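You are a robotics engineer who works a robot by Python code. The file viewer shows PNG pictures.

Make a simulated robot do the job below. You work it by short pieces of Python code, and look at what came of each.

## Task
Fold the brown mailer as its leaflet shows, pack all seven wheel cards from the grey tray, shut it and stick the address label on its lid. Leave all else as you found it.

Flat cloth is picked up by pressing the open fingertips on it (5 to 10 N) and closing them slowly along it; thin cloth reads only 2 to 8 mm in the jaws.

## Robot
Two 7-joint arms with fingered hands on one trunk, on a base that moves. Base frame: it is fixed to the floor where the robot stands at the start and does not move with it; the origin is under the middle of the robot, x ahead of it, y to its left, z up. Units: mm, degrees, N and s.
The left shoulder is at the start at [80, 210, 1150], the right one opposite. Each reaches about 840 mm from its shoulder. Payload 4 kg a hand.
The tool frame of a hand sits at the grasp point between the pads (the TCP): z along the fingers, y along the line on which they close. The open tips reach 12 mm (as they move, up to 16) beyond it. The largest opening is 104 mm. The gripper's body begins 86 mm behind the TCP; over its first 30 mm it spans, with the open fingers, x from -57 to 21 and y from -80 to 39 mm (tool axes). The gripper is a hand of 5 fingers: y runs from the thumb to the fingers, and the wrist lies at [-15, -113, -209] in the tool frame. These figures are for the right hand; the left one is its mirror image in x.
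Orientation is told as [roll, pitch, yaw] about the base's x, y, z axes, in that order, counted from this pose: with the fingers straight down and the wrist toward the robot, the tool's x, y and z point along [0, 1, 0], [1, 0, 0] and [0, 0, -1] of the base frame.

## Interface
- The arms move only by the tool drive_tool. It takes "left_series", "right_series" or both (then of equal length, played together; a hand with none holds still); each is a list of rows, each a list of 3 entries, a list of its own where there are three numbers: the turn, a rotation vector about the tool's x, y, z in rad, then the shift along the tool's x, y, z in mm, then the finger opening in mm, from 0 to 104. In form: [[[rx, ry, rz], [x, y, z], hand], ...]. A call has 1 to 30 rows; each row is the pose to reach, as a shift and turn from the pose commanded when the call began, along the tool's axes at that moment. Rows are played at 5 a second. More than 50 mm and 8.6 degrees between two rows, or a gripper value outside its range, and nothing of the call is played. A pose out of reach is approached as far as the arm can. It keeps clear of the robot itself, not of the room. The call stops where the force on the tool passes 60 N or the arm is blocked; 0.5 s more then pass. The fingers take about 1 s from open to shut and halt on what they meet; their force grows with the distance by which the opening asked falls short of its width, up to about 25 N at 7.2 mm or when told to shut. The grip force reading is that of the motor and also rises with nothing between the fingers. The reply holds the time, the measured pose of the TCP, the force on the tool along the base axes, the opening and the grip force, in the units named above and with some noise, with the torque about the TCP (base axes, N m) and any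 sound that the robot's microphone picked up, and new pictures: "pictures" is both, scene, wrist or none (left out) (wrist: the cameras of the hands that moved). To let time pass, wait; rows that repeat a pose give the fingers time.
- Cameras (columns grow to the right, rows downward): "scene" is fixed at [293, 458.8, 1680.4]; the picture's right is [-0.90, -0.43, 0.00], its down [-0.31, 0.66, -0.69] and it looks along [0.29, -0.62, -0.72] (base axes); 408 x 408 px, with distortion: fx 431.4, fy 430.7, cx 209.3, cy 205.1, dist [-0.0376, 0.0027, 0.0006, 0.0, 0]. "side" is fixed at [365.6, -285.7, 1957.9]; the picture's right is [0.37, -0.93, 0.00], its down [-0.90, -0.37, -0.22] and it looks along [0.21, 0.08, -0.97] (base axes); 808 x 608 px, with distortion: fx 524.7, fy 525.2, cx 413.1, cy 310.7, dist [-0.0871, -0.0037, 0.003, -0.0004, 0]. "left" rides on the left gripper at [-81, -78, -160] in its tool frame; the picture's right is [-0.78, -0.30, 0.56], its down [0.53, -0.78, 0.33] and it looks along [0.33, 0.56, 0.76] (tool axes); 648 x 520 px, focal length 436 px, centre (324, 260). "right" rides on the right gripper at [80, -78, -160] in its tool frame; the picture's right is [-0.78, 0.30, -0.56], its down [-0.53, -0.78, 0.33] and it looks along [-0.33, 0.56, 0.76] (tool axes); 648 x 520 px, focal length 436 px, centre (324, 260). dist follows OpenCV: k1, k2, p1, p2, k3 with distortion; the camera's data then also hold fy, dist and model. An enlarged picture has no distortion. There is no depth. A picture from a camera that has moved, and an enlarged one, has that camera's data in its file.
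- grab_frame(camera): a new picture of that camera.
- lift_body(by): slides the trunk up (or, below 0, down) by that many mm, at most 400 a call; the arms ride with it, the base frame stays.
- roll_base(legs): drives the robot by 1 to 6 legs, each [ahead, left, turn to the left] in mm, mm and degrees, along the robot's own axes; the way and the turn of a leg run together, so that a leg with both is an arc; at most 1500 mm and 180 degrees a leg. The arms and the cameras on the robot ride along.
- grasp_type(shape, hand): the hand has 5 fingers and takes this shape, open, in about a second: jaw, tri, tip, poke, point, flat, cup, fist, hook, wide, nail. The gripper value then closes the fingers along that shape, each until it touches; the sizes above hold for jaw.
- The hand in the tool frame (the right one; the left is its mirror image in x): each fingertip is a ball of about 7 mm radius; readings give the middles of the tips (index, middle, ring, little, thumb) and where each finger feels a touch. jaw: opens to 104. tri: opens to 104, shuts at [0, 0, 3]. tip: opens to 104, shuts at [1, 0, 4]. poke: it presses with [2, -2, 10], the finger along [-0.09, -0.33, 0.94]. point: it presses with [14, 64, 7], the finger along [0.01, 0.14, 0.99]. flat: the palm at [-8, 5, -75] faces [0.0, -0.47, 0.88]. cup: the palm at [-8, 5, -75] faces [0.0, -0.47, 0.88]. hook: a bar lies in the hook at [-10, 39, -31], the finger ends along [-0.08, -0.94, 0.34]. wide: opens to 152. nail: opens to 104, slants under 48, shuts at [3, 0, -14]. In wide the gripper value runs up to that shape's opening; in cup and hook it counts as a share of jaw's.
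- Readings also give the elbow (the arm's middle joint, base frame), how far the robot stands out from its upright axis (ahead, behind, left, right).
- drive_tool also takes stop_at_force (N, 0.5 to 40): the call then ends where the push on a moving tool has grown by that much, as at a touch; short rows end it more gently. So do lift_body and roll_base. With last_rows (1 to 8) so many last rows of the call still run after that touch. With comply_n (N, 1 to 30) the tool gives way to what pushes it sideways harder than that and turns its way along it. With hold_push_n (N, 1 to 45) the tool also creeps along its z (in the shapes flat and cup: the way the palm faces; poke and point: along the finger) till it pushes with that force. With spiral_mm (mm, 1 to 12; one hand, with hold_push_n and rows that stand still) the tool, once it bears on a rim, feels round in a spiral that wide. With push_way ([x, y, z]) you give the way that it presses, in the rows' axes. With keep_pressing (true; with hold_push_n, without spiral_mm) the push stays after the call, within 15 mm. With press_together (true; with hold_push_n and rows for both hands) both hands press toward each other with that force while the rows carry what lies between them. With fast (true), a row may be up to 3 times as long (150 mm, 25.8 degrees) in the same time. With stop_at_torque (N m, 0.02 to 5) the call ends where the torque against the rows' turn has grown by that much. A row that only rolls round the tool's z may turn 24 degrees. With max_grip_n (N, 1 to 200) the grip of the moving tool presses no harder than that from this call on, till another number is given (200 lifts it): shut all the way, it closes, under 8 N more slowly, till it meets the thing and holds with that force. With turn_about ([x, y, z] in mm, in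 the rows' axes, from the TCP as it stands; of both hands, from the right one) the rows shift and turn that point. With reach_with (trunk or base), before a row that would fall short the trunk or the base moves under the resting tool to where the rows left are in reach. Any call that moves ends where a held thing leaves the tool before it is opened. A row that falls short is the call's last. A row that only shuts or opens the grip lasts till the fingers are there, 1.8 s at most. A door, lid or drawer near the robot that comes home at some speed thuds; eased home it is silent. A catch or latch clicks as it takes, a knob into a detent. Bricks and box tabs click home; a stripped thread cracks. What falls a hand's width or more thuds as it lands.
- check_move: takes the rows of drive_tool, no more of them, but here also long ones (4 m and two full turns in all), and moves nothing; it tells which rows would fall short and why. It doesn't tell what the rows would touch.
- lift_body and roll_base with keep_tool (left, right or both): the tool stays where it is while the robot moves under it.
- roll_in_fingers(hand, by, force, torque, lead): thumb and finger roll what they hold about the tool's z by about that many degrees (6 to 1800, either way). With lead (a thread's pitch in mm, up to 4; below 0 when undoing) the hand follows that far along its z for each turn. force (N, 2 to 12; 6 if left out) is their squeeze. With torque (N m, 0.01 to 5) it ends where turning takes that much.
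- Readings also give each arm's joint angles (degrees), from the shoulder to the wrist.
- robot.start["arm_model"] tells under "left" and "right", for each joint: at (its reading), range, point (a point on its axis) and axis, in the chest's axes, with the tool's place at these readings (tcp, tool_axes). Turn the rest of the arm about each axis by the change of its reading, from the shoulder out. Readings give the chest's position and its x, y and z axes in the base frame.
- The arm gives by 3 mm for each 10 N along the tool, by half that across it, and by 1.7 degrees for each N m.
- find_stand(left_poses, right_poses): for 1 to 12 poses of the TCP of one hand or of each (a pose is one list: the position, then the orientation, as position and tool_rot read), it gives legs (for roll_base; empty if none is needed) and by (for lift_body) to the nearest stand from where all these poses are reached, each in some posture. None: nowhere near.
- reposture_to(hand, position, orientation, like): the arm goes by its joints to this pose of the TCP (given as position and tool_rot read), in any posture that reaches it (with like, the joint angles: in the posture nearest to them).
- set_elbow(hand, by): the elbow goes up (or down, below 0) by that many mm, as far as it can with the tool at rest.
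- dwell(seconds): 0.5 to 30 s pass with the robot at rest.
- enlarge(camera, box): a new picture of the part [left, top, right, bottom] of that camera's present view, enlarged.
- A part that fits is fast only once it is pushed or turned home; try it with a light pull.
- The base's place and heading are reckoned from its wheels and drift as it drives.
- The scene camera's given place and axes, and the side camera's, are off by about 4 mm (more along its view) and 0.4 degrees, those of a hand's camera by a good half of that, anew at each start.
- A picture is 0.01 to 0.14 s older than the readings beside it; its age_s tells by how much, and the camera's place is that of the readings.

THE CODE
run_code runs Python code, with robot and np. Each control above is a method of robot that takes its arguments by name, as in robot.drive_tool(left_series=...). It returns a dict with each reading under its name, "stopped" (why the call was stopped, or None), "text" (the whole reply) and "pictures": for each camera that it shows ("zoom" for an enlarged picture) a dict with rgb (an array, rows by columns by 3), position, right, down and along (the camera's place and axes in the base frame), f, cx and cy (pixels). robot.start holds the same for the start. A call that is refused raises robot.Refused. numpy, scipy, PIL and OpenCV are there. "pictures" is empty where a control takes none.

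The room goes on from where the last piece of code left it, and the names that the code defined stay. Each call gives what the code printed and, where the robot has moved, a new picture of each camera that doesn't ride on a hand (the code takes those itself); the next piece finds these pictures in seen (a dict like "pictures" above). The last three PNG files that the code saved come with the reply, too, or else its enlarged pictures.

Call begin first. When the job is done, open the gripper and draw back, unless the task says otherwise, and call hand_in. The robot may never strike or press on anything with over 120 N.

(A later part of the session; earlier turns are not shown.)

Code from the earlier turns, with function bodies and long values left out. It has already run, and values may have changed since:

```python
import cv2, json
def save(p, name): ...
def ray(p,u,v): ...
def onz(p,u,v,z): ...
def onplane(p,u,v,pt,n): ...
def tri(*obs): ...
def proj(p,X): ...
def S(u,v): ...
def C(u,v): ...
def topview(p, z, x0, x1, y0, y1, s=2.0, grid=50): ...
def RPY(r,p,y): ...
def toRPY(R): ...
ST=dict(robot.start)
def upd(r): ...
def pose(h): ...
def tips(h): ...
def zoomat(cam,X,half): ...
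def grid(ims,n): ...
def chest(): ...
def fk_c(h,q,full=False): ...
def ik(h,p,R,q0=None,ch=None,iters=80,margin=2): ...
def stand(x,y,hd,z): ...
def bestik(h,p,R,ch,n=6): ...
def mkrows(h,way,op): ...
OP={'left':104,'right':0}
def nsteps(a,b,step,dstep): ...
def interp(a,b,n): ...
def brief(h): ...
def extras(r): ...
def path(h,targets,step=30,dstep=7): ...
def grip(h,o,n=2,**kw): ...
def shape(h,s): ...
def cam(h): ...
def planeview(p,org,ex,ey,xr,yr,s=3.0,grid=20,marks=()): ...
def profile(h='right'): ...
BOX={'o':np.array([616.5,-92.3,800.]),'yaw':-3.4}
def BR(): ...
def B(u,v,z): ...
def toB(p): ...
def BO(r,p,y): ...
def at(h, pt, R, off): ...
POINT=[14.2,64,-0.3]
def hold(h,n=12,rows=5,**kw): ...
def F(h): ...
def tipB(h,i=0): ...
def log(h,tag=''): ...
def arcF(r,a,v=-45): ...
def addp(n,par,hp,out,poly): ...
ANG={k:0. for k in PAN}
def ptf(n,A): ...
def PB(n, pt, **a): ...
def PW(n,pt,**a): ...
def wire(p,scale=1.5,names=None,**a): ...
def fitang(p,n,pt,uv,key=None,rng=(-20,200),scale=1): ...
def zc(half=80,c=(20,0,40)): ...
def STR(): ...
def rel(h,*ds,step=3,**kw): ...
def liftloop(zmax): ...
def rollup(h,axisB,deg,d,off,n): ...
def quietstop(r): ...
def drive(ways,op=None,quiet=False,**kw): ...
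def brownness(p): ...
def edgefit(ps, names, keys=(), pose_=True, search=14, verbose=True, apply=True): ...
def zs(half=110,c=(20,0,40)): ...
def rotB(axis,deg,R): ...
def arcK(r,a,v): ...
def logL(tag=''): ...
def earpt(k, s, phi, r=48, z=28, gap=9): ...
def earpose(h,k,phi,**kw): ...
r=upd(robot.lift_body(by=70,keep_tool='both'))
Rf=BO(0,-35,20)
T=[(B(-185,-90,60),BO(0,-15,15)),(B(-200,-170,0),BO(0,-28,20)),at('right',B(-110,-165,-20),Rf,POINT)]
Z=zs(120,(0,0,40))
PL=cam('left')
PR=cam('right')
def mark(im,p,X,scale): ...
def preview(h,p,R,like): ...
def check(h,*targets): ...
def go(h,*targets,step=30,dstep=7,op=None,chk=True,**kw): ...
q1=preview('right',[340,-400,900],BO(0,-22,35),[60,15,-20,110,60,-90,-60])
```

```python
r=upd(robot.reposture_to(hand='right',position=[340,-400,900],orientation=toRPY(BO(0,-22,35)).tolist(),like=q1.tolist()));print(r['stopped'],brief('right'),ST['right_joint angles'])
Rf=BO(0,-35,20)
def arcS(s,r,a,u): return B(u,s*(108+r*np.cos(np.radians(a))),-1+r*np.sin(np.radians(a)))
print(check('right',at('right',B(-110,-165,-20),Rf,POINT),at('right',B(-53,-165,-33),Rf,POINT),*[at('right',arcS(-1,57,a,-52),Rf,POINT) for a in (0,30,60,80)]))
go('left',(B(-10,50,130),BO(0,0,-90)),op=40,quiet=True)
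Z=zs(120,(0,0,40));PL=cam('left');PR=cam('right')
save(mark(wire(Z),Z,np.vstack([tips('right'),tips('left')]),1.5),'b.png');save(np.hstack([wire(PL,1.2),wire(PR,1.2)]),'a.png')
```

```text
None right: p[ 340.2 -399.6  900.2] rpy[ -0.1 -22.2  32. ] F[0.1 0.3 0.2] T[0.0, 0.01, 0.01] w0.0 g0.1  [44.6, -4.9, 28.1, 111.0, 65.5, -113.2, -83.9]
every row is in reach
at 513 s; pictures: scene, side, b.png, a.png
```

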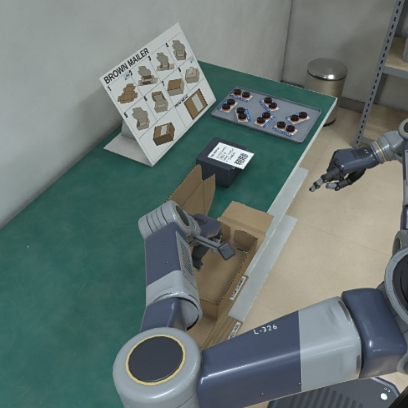

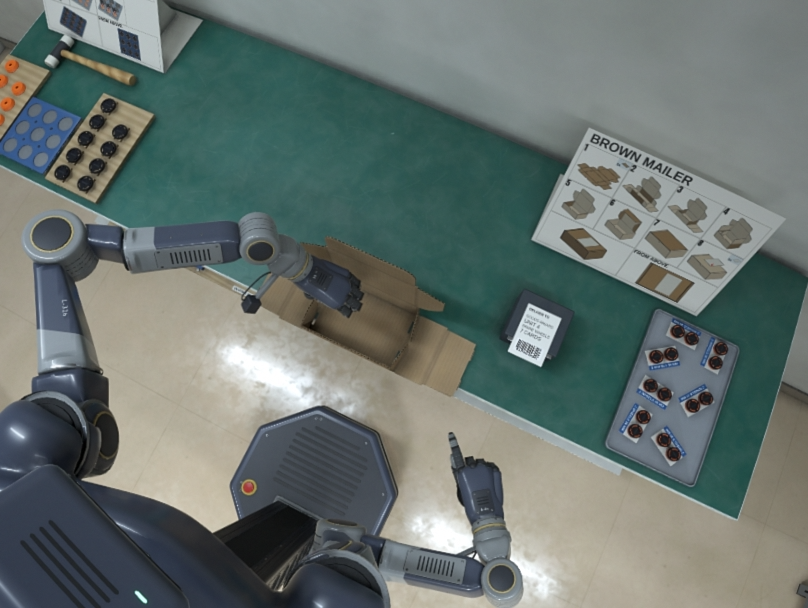

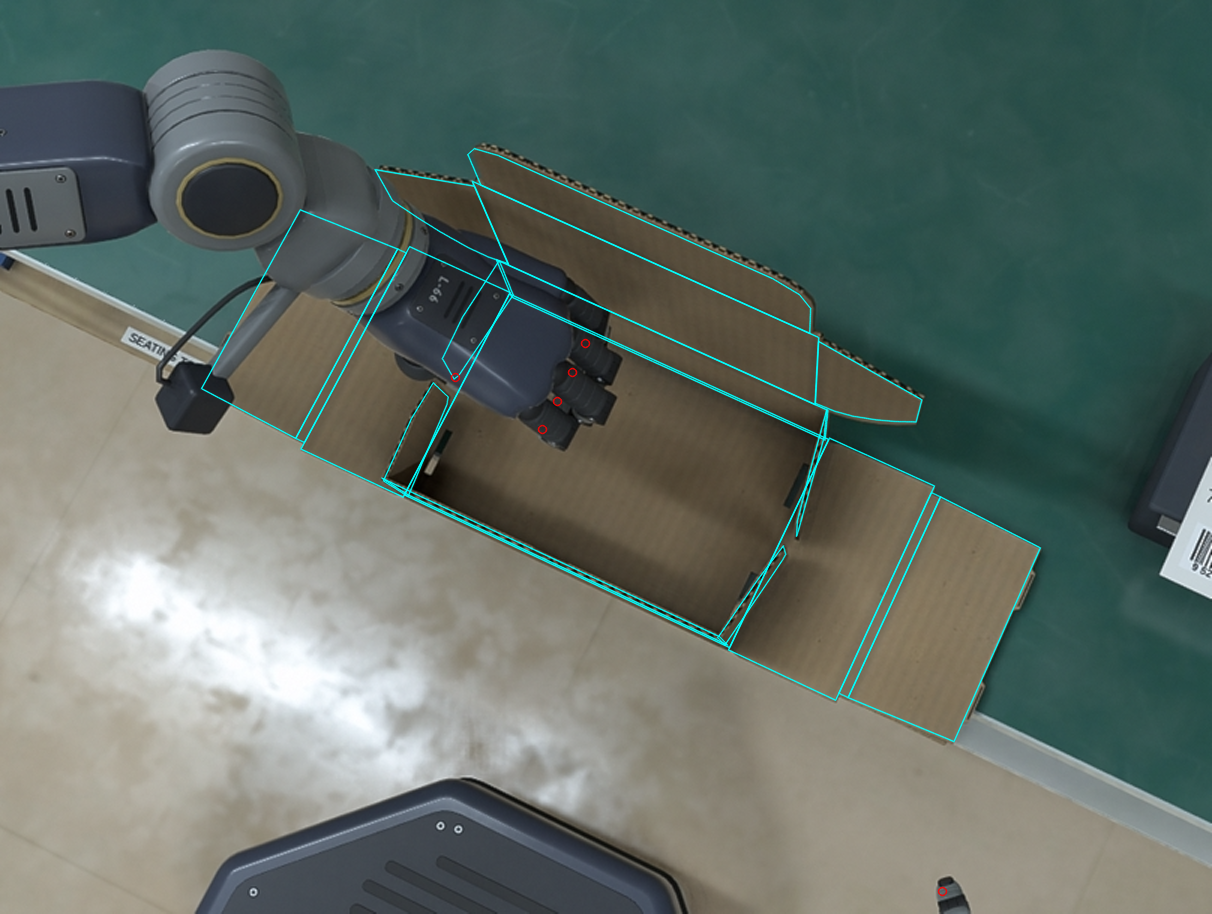

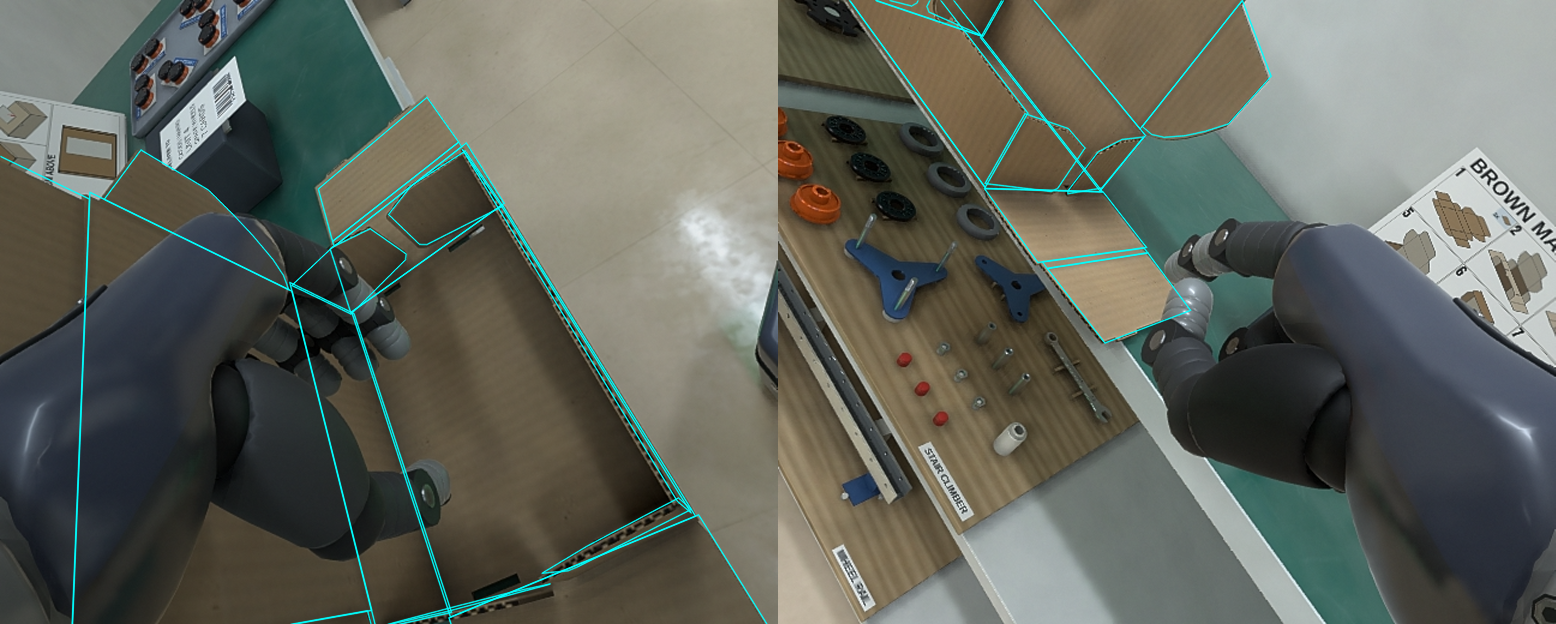

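```python
BOX['o'][:2]=[541.5,-98]
go('left',(B(-6,38,100),BO(0,-1,-90)),op=56,quiet=True)
go('left',(B(-6,38,16),BO(0,-1,-90)),step=8,quiet=True,stop_at_force=4)
hold('left',20,rows=8,quiet=True);print(brief('left'),toB(tips('left')))
go('right',at('right',B(-115,-168,-10),Rf,POINT),at('right',B(-90,-168,-33),Rf,POINT),quiet=True)
go('right',at('right',B(-55,-168,-33),Rf,POINT),step=5,quiet=True,stop_at_force=3);log('right')
for r_,a,u in [(62,-12,-55),(60,0,-55),(59,12,-54),(58,26,-53),(57,40,-52),(57,52,-52)]:
    r=go('right',at('right',arcS(-1,r_,a,u),Rf,POINT),step=4,quiet=True,stop_at_force=8);log('right',a)
    if r['stopped']: break
save(wire(zs(100,(0,-40,40)),oR=62),'b.png');save(np.hstack([wire(cam('left'),1.2,oR=62),wire(cam('right'),1.2,oR=62)]),'a.png')
```

```text
left: p[539.9 -60.5 815.8] rpy[  0.2  -0.2 -93. ] F[-1.2  0.7 20.1] T[0.69, 0.06, 0.06] w57.3 g0.1 {'left_touch': [None, [8.1, 33.3, 11.9], None, None, [-4.1, -41.7, 11.9]]} [[-9.5  2.2  8.8]
 [ 7.   2.6  9.7]
 [24.8  1.2 12.9]
 [39.3 -0.8 25.5]
 [-3.6 74.3  8.9]]
 tip [ -55.5 -169.5  -35. ] F [0.8 0.  0.4] other F [-0.6  1.6 20.6] touch []
-12 tip [ -56.8 -172.1  -14.9] F [-0.3 -0.8 -1.9] other F [-1.1  1.9 20.9] touch [0]
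0 tip [ -56.8 -169.2   -3.6] F [-0.9 -0.7 -1. ] other F [-0.3  2.2 21.5] touch [0]
12 tip [ -55.6 -164.3   12.6] F [-1.4 -0.4 -1.6] other F [-0.   2.4 20.5] touch [0]
26 tip [ -50.5 -159.4   22.1] F [-1.7 -0.9 -1.5] other F [-0.6  2.3 20.9] touch [0]
40 tip [ -52.6 -153.3   33.9] F [-0.  -1.7 -1. ] other F [-1.   1.5 20.7] touch [0]
52 tip [ -52.  -145.1   43.3] F [-0.5 -0.8 -0.6] other F [ 0.5  1.4 21.1] touch [0]
at 532 s; pictures: scene, side, b.png, a.png
```

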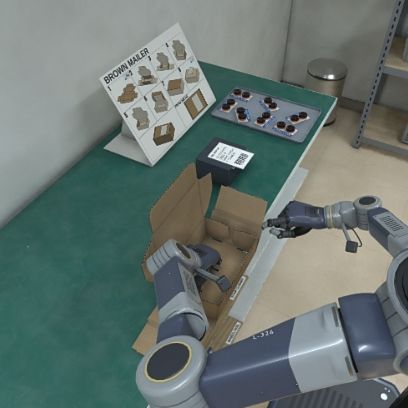

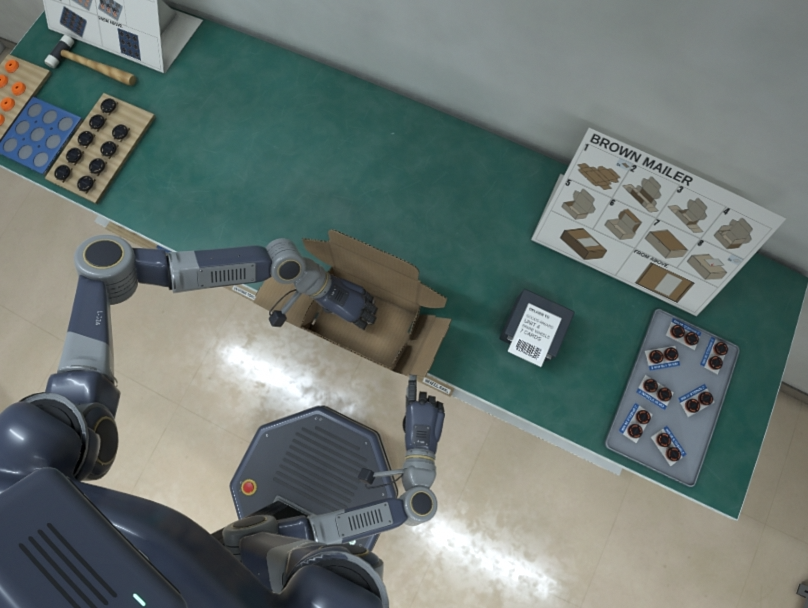

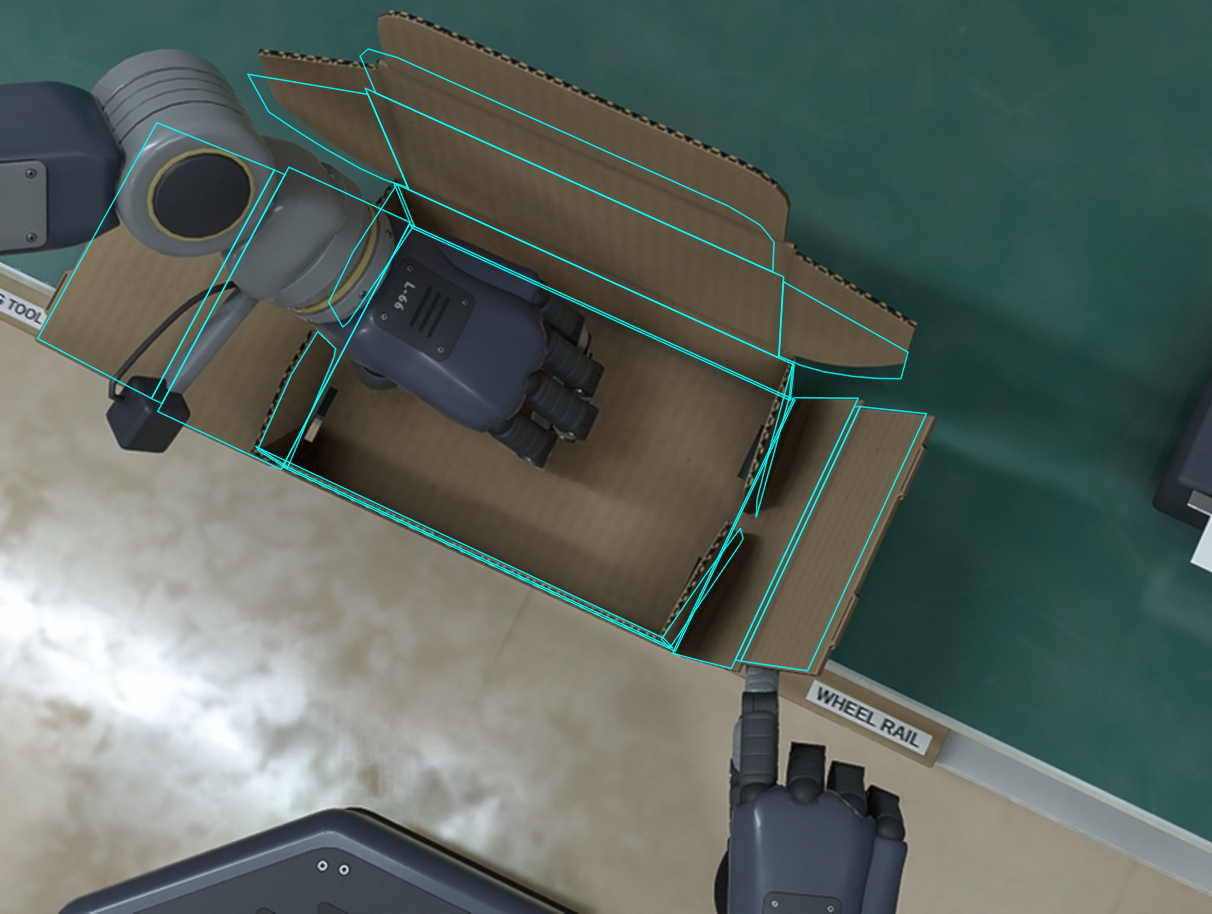

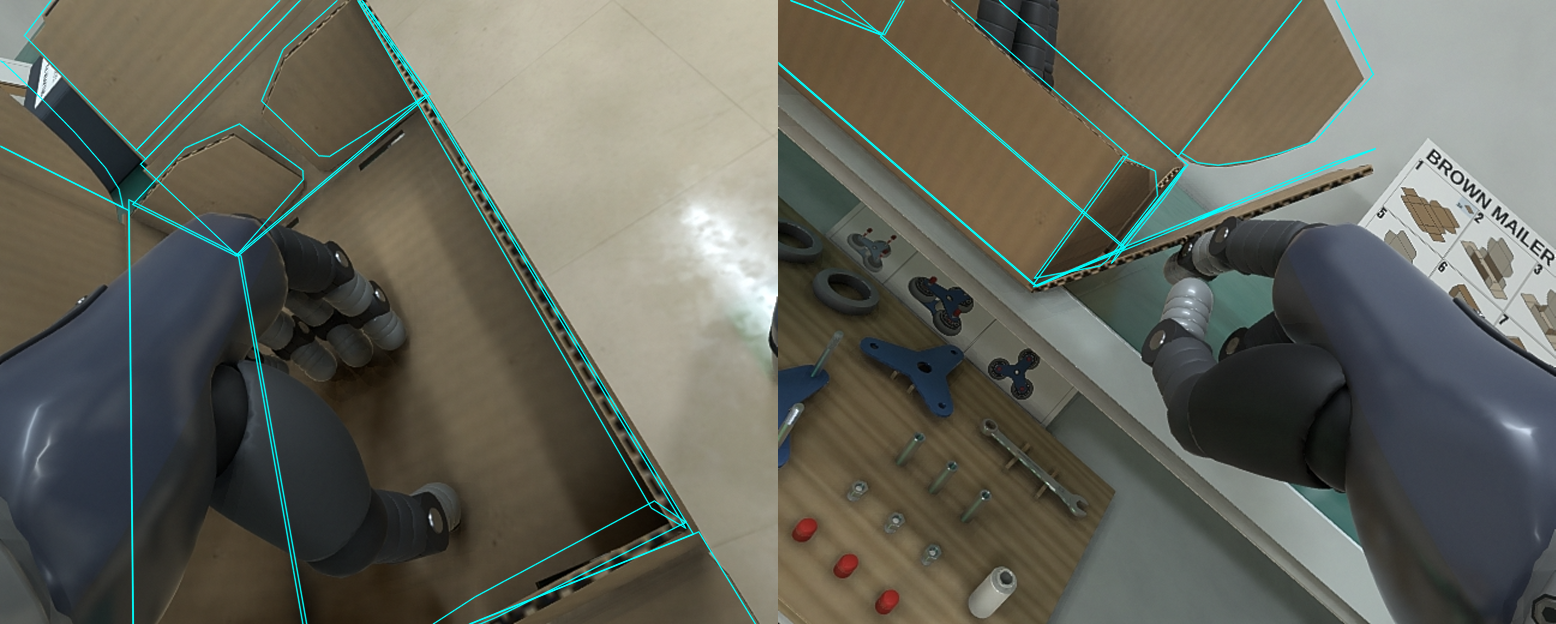

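```python
ANG.update(K=84.5,lid=0,eKR=88,eFR=88)
for r_,a,u in [(57,64,-52),(57,74,-52),(57,80,-52),(57,84,-52)]:
    r=go('right',at('right',arcS(-1,r_,a,u),Rf,POINT),step=3,quiet=True,stop_at_force=6);log('right',a)
    if r['stopped']: break
save(wire(zs(80,(0,-60,40)),oR=90),'b.png');A1=np.hstack([wire(cam('left'),1.2,oR=90),wire(cam('right'),1.2,oR=90)])
go('right',*[at('right',arcS(-1,57,a,-52),Rf,POINT) for a in(70,55,38)],at('right',arcS(-1,60,30,-100),Rf,POINT),step=5,quiet=True)
A2=np.hstack([wire(cam('left'),1.2,oR=55),wire(cam('right'),1.2,oR=55)])
save(np.vstack([A1,A2]),'a.png')
```

```text
64 tip [ -53.8 -133.9   49. ] F [ 1.5 -1.3 -1.5] other F [-0.6  2.4 21.5] touch [0]
74 tip [ -51.4 -123.2   52.8] F [ 0.3 -1.2 -0.5] other F [-0.7  1.7 20.6] touch [0]
80 tip [ -54.  -121.2   52.1] F [ 0.7 -2.5 -1.7] other F [-0.7  1.6 21.4] touch [0]
84 tip [ -52.8 -115.4   54.2] F [ 0.2 -1.7 -0.9] other F [-0.1  2.4 21.4] touch [0]
at 541 s; pictures: scene, side, b.png, a.png
```

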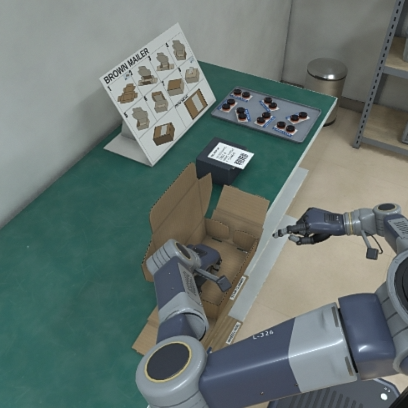

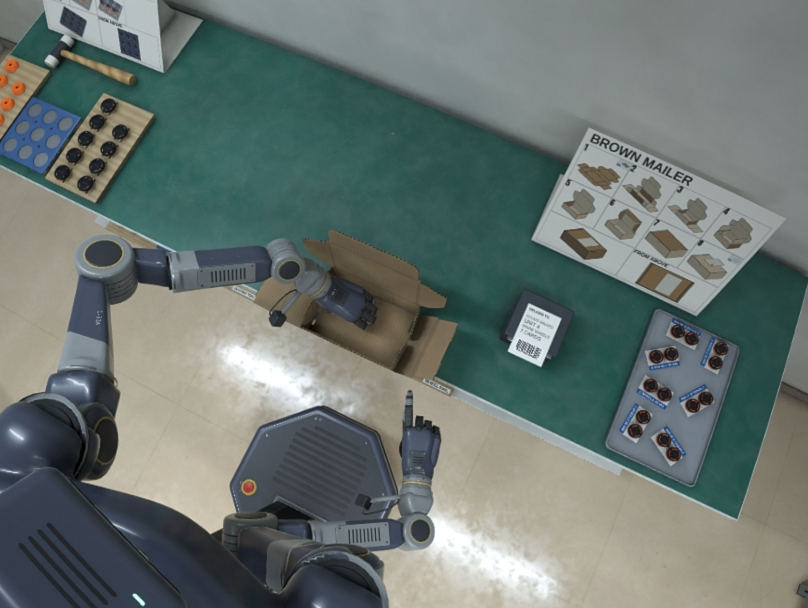

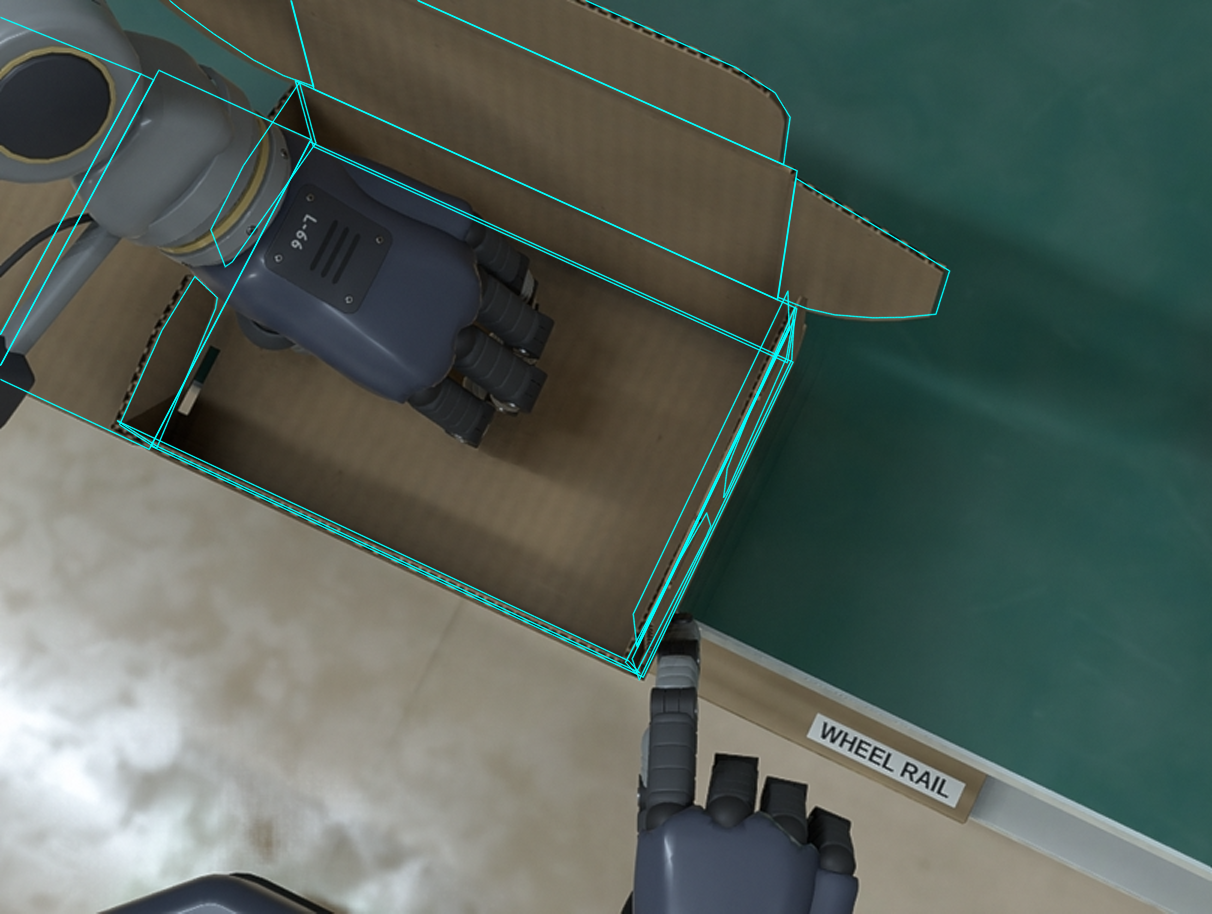

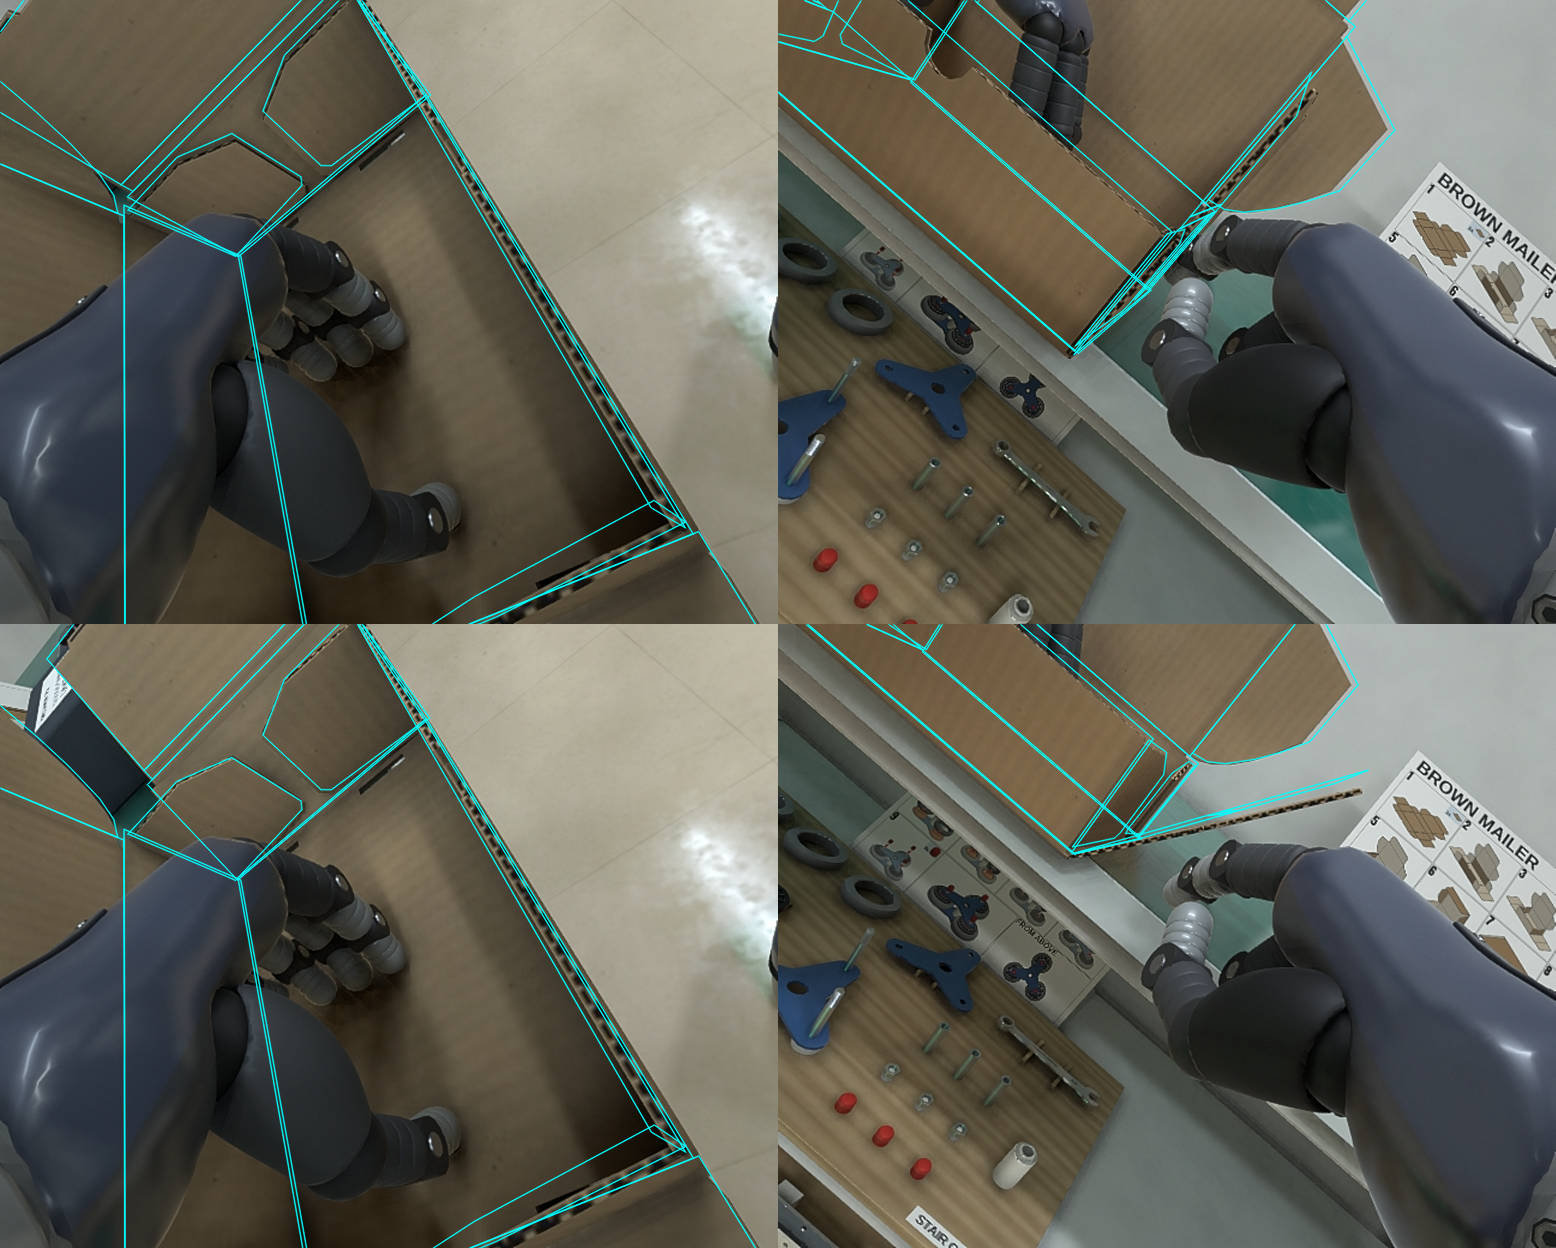

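```python
ANG.update(oR=52)
rel('left',(-3,0,130),step=12,quiet=True)
go('left',(B(-90,200,150),BO(0,0,-75)),(B(-170,250,90),BO(0,-20,-40)),quiet=True)
shape('left','point')
go('right',(B(-160,-230,110),BO(0,-20,40)),(B(-110,-200,190),BO(0,0,75)),quiet=True)
shape('right','jaw');OP['right']=56
go('right',(B(-10,-45,160),BO(0,-1,90)),(B(-6,-38,100),BO(0,-1,90)),quiet=True);print(ST['right_joint angles'],ST['left_joint angles'])
go('right',(B(-6,-38,16),BO(0,-1,90)),step=8,quiet=True,stop_at_force=4)
hold('right',20,rows=8,quiet=True);print(brief('right'))
Rf=BO(0,-35,-20)
go('left',at('left',B(-115,168,-10),Rf,POINT),at('left',B(-90,168,-33),Rf,POINT),quiet=True);print(ST['left_joint angles'])
save(wire(zs(110,(0,20,40))),'b.png');save(np.hstack([wire(cam('left'),1.2),wire(cam('right'),1.2)]),'a.png')
```

```text
[31.3, 44.7, -62.0, 83.8, 71.0, -82.6, -54.6] [70.4, -17.9, -7.2, 121.1, 57.0, -108.3, -85.8]
right: p[ 533.2 -135.   814.6] rpy[-0.2 -0.2 86.7] F[-1.6 -0.9 20.6] T[-0.58, 0.13, -0.05] w57.2 g0.0 {'right_touch': [[9.9, 37.8, 11.7], [-6.7, 35.2, 11.4], None, None, [3.8, -41.6, 11.1]]}
[79.4, -31.6, -9.1, 85.3, 70.5, -78.0, -124.1]
at 565 s; pictures: scene, side, b.png, a.png
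```

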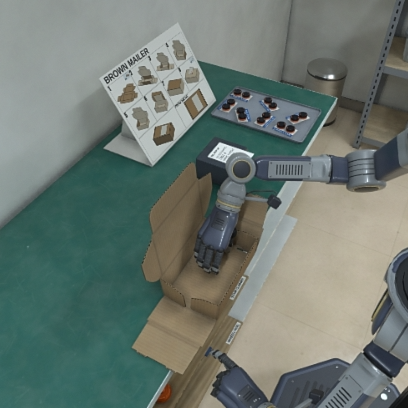

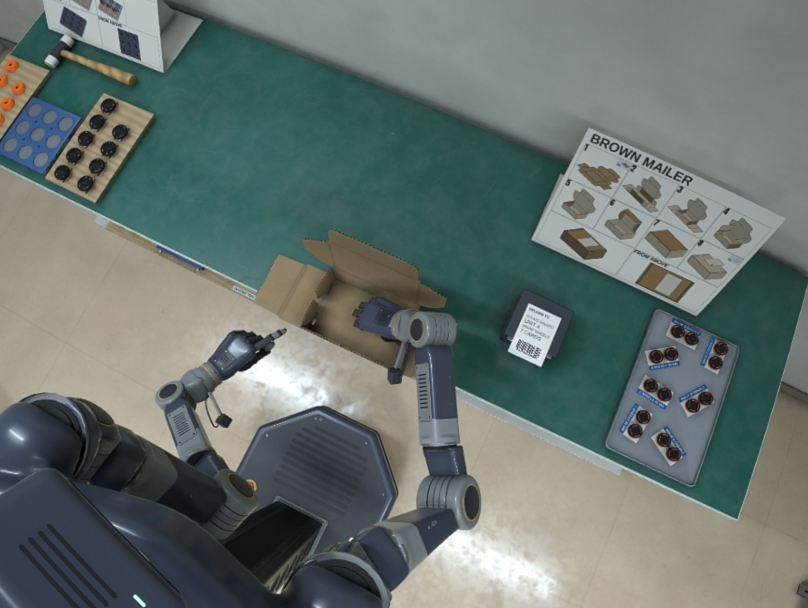

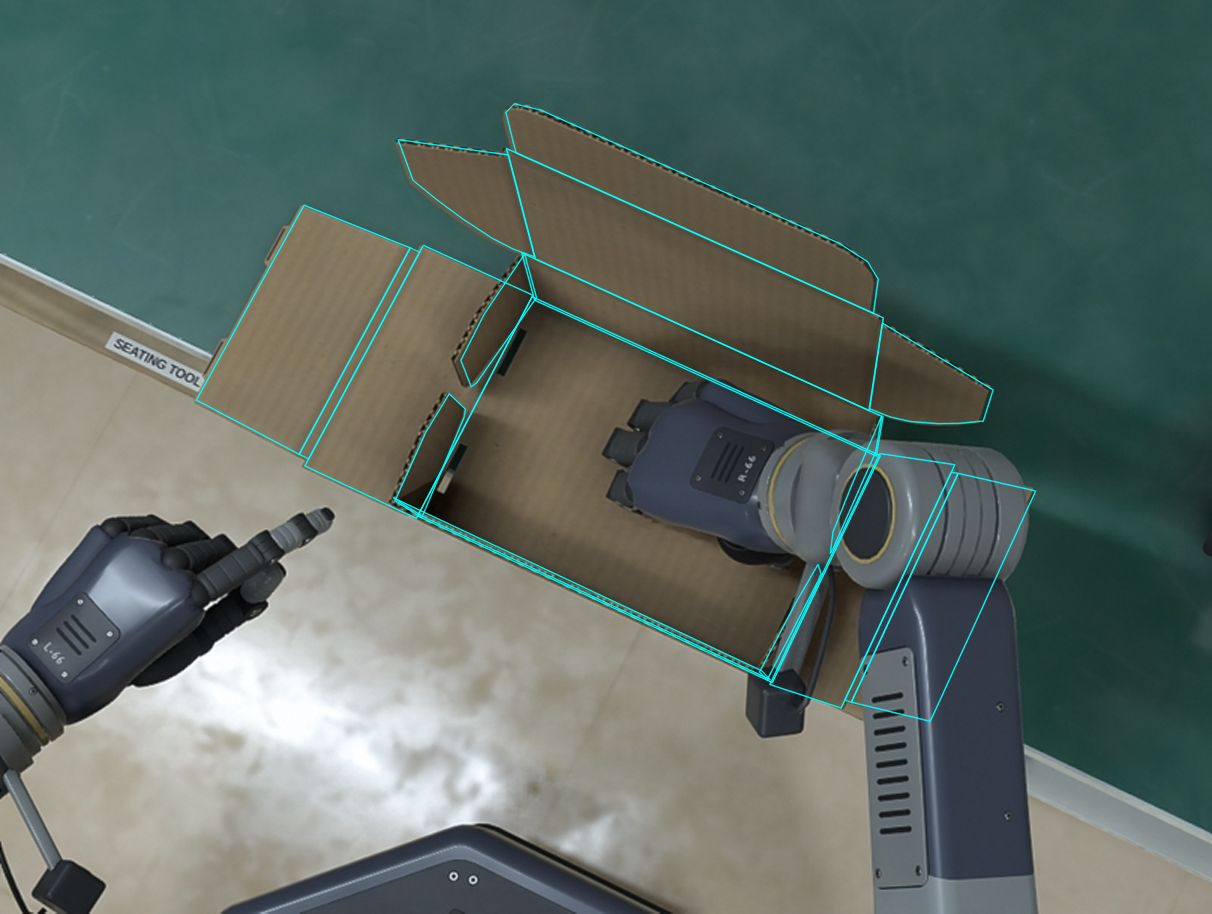

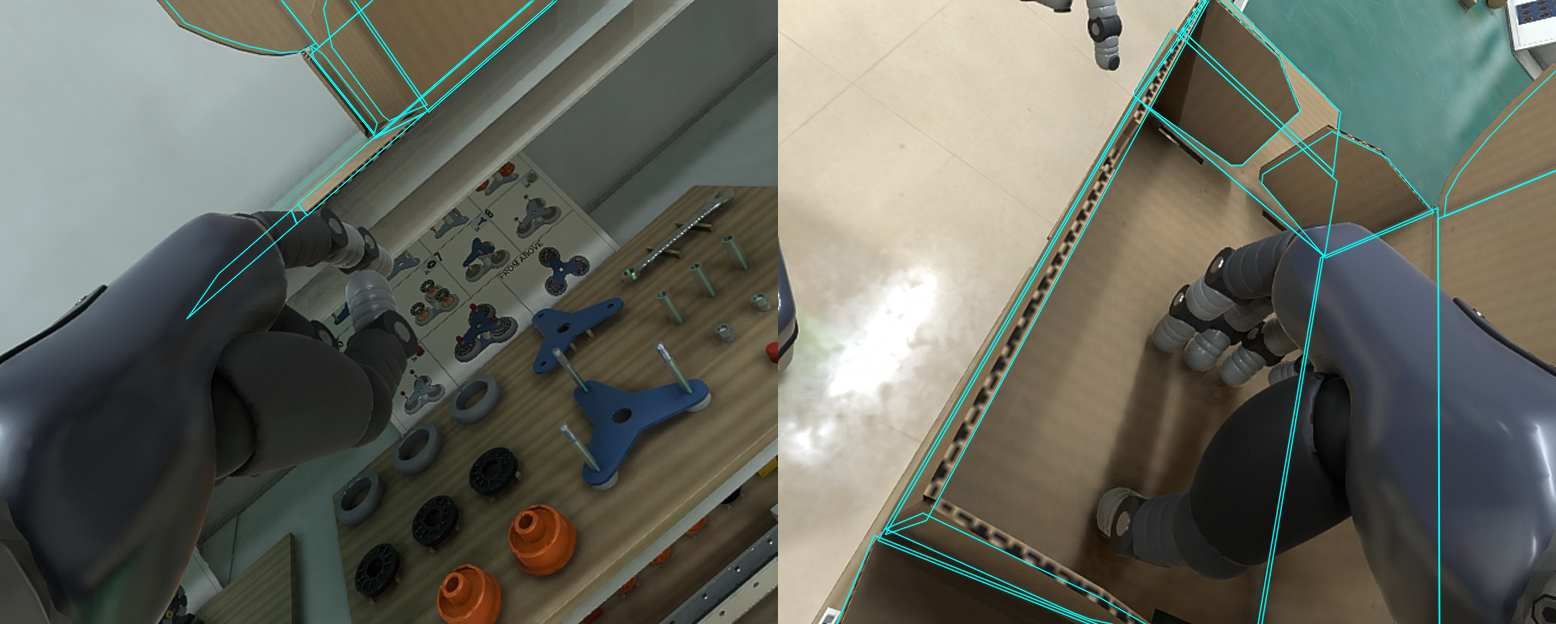

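```python
BOX['o'][:2]=[541,-97]
go('left',at('left',B(-55,168,-33),Rf,POINT),step=5,quiet=True,stop_at_force=3);log('left')
for r_,a,u in [(62,-12,-55),(60,0,-55),(59,12,-54),(58,26,-53),(57,40,-52),(57,52,-52),(57,64,-52),(57,76,-52),(57,85,-52)]:
    r=go('left',at('left',arcS(1,r_,a,u),Rf,POINT),step=4,quiet=True,stop_at_force=7);log('left',a)
    if r['stopped']: break
A1=np.hstack([wire(cam('left'),1.2,oL=90),wire(cam('right'),1.2,oL=90)])
go('left',*[at('left',arcS(1,57,a,-52),Rf,POINT) for a in(70,55,38)],at('left',arcS(1,60,30,-110),Rf,POINT),step=5,quiet=True)
ANG.update(oL=52,eKL=88,eFL=88)
go('left',at('left',B(-130,260,90),BO(0,-20,-45),POINT),(B(-40,310,140),BO(0,-10,-85)),quiet=True)
shape('left','jaw');OP['left']=104
print(ST['left_joint angles'],ST['left_elbow'])
A2=np.hstack([wire(cam('left'),1.2),wire(cam('right'),1.2)])
save(np.vstack([A1,A2]),'a.png');save(wire(zs(110,(0,60,40))),'b.png')
```

```text
tip [-54.5 169.6 -34.3] F [0.4 0.3 0. ] other F [-2.5 -1.6 21.4] touch []
-12 tip [-57.6 171.3 -15.5] F [-1.3 -0.5 -1.5] other F [-4.3 -2.9 20.5] touch [0]
0 tip [-55.9 168.3  -2.5] F [-0.4  0.8 -1.3] other F [-2.1 -1.8 19.9] touch [0]
12 tip [-53.4 167.5   9.8] F [-1.1  0.1 -2.1] other F [-0.6 -1.6 18.1] touch [0]
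26 tip [-56.3 160.6  22.8] F [-1.5  1.5 -1.9] other F [-1.6  0.  21.2] touch [0]
40 tip [-51.1 152.3  36.9] F [-0.5  0.9 -1.6] other F [-1.7  0.7 22. ] touch [0]
52 tip [-53.2 141.5  42.1] F [ 0.3  0.5 -0.5] other F [-0.9  0.1 20.3] touch [0]
64 tip [-52.5 133.3  51.3] F [ 0.1  1.7 -1.3] other F [-1.2  1.  20.1] touch [0]
76 tip [-54.8 125.6  51.7] F [ 0.7  2.4 -1. ] other F [-1.3  0.4 21.9] touch [0]
85 tip [-52.5 119.9  54.4] F [-0.8  5.9 -1.6] other F [-0.3 -1.1 20. ] touch [0]
[56.2, 39.4, -33.5, 78.8, 73.6, -115.4, -83.0] [264.9, 291.7, 1000.4]
at 589 s; pictures: scene, side, a.png, b.png
```

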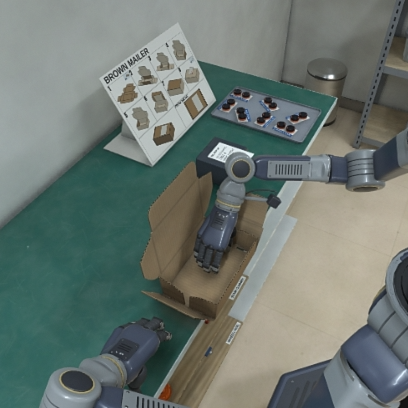

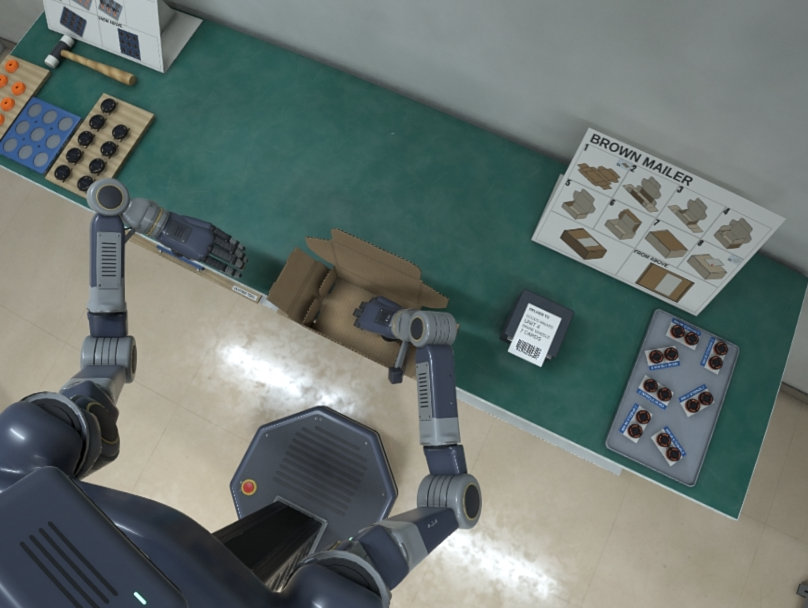

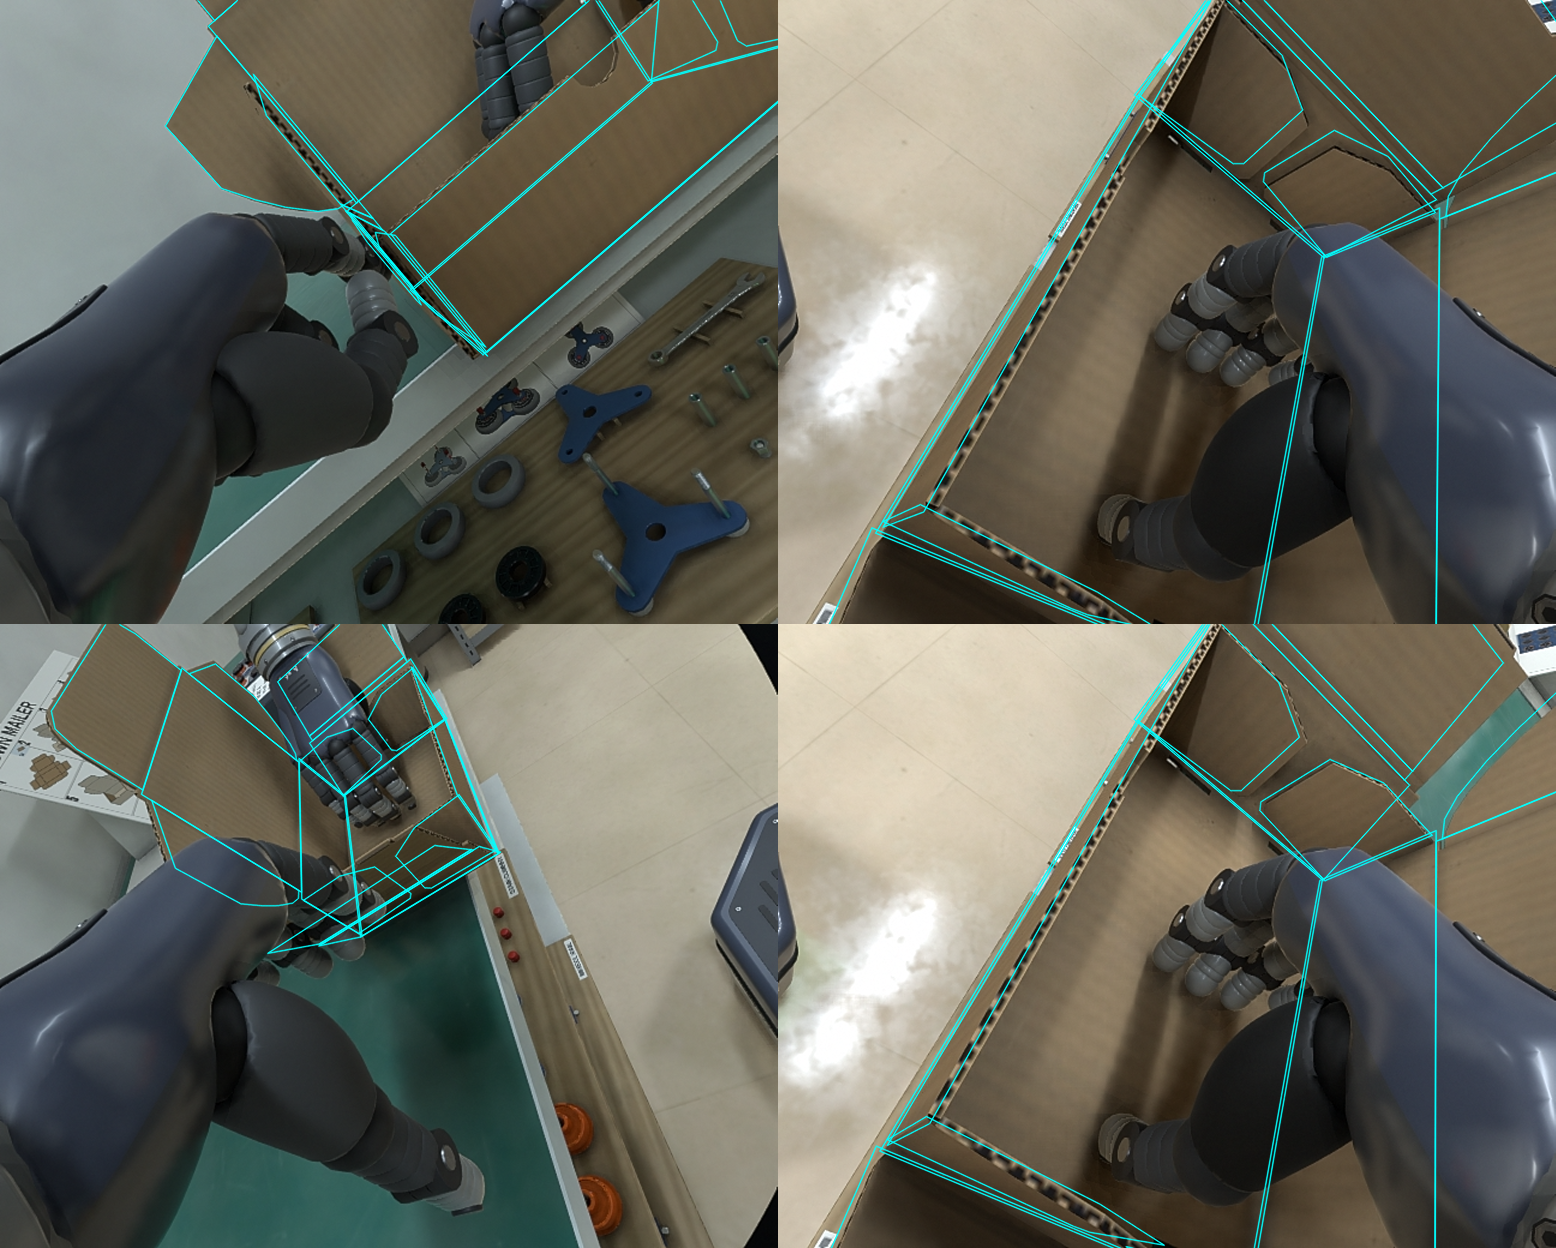

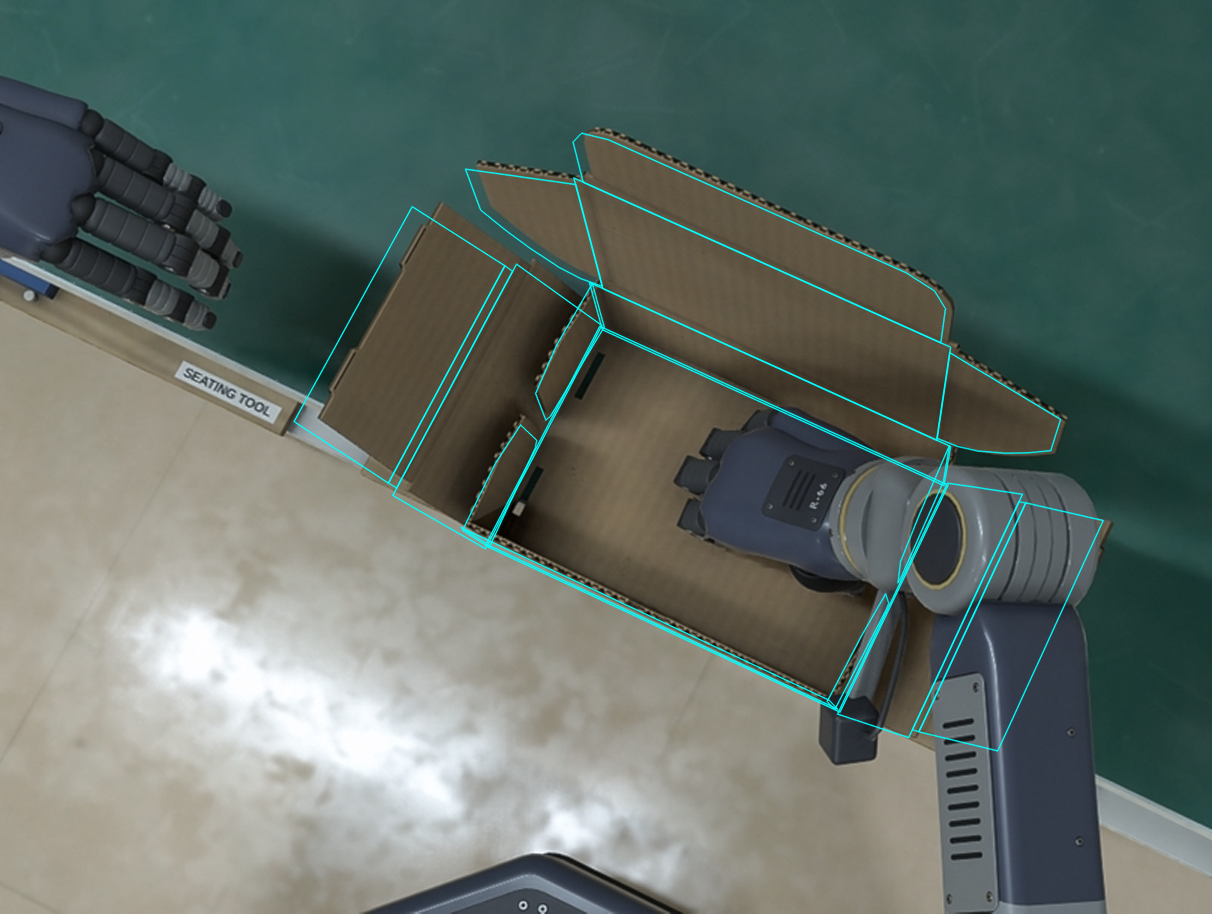

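```python
BOX['o'][:2]=[542.5,-98.5];BOX['yaw']=-3.5;ANG.update(oL=58,K=84)
def jawpose(h,pf,pitch,w,u=-10):
    s=1 if h=='left' else -1
    return at(h,B(u,s*pf[0],pf[1]),BO(0,pitch,-s*90),[0,w/2+7,3.7])
def rollpt(psi,rho=54,H=(105,69),gap=9):
    a=np.radians(psi);return np.array(H)+rho*np.array([-np.cos(a),-np.sin(a)])+gap*np.array([-np.sin(a),np.cos(a)])
def logJ(h,tag=''):
    o='left' if h=='right' else 'right';T=toB(tips(h))
    print(tag,'mid',T[1],'thumb',T[4],'F',F(h),'w',ST[h+'_gripper_width'],'g',ST[h+'_finger_force'],'other',F(o),'touch',[i for i,t in enumerate(ST.get(h+'_touch') or []) if t is not None])
h='left'
go(h,jawpose(h,(215,112),-18,70),op=70,quiet=True);logJ(h)
for pf in [(175,112),(150,118),(125,123)]+[rollpt(a) for a in(-85,-70,-55,-40,-25,-10)]:
    r=go(h,jawpose(h,pf,-18,70),step=4,quiet=True,stop_at_force=9);logJ(h,np.array(pf))
    if r['stopped']: break
save(np.hstack([wire(cam('left'),1.2,oL=90,sL=45,iL=35),wire(cam('right'),1.2,oL=90,sL=45,iL=35)]),'a.png');save(zc(55,(0,80,60)),'b.png')
```

```text
mid [  0.6 216.2 111.6] thumb [-10.2 298.1  87.4] F [-0.1  0.2  0.3] w 69.3 g 0.1 other [ 0.4 -3.2 18.7] touch []
  STOP: stopped in row 11 (left hand): the force on the tool changed by as much as was asked; the commanded pose now l
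[175 112] mid [  1.8 181.9 116.5] thumb [ -9.5 263.1  90.3] F [-0.2  0.9  1.5] w 69.0 g 0.1 other [-0.4 -2.  17.9] touch [1]
at 595 s; pictures: scene, side, a.png, b.png
```

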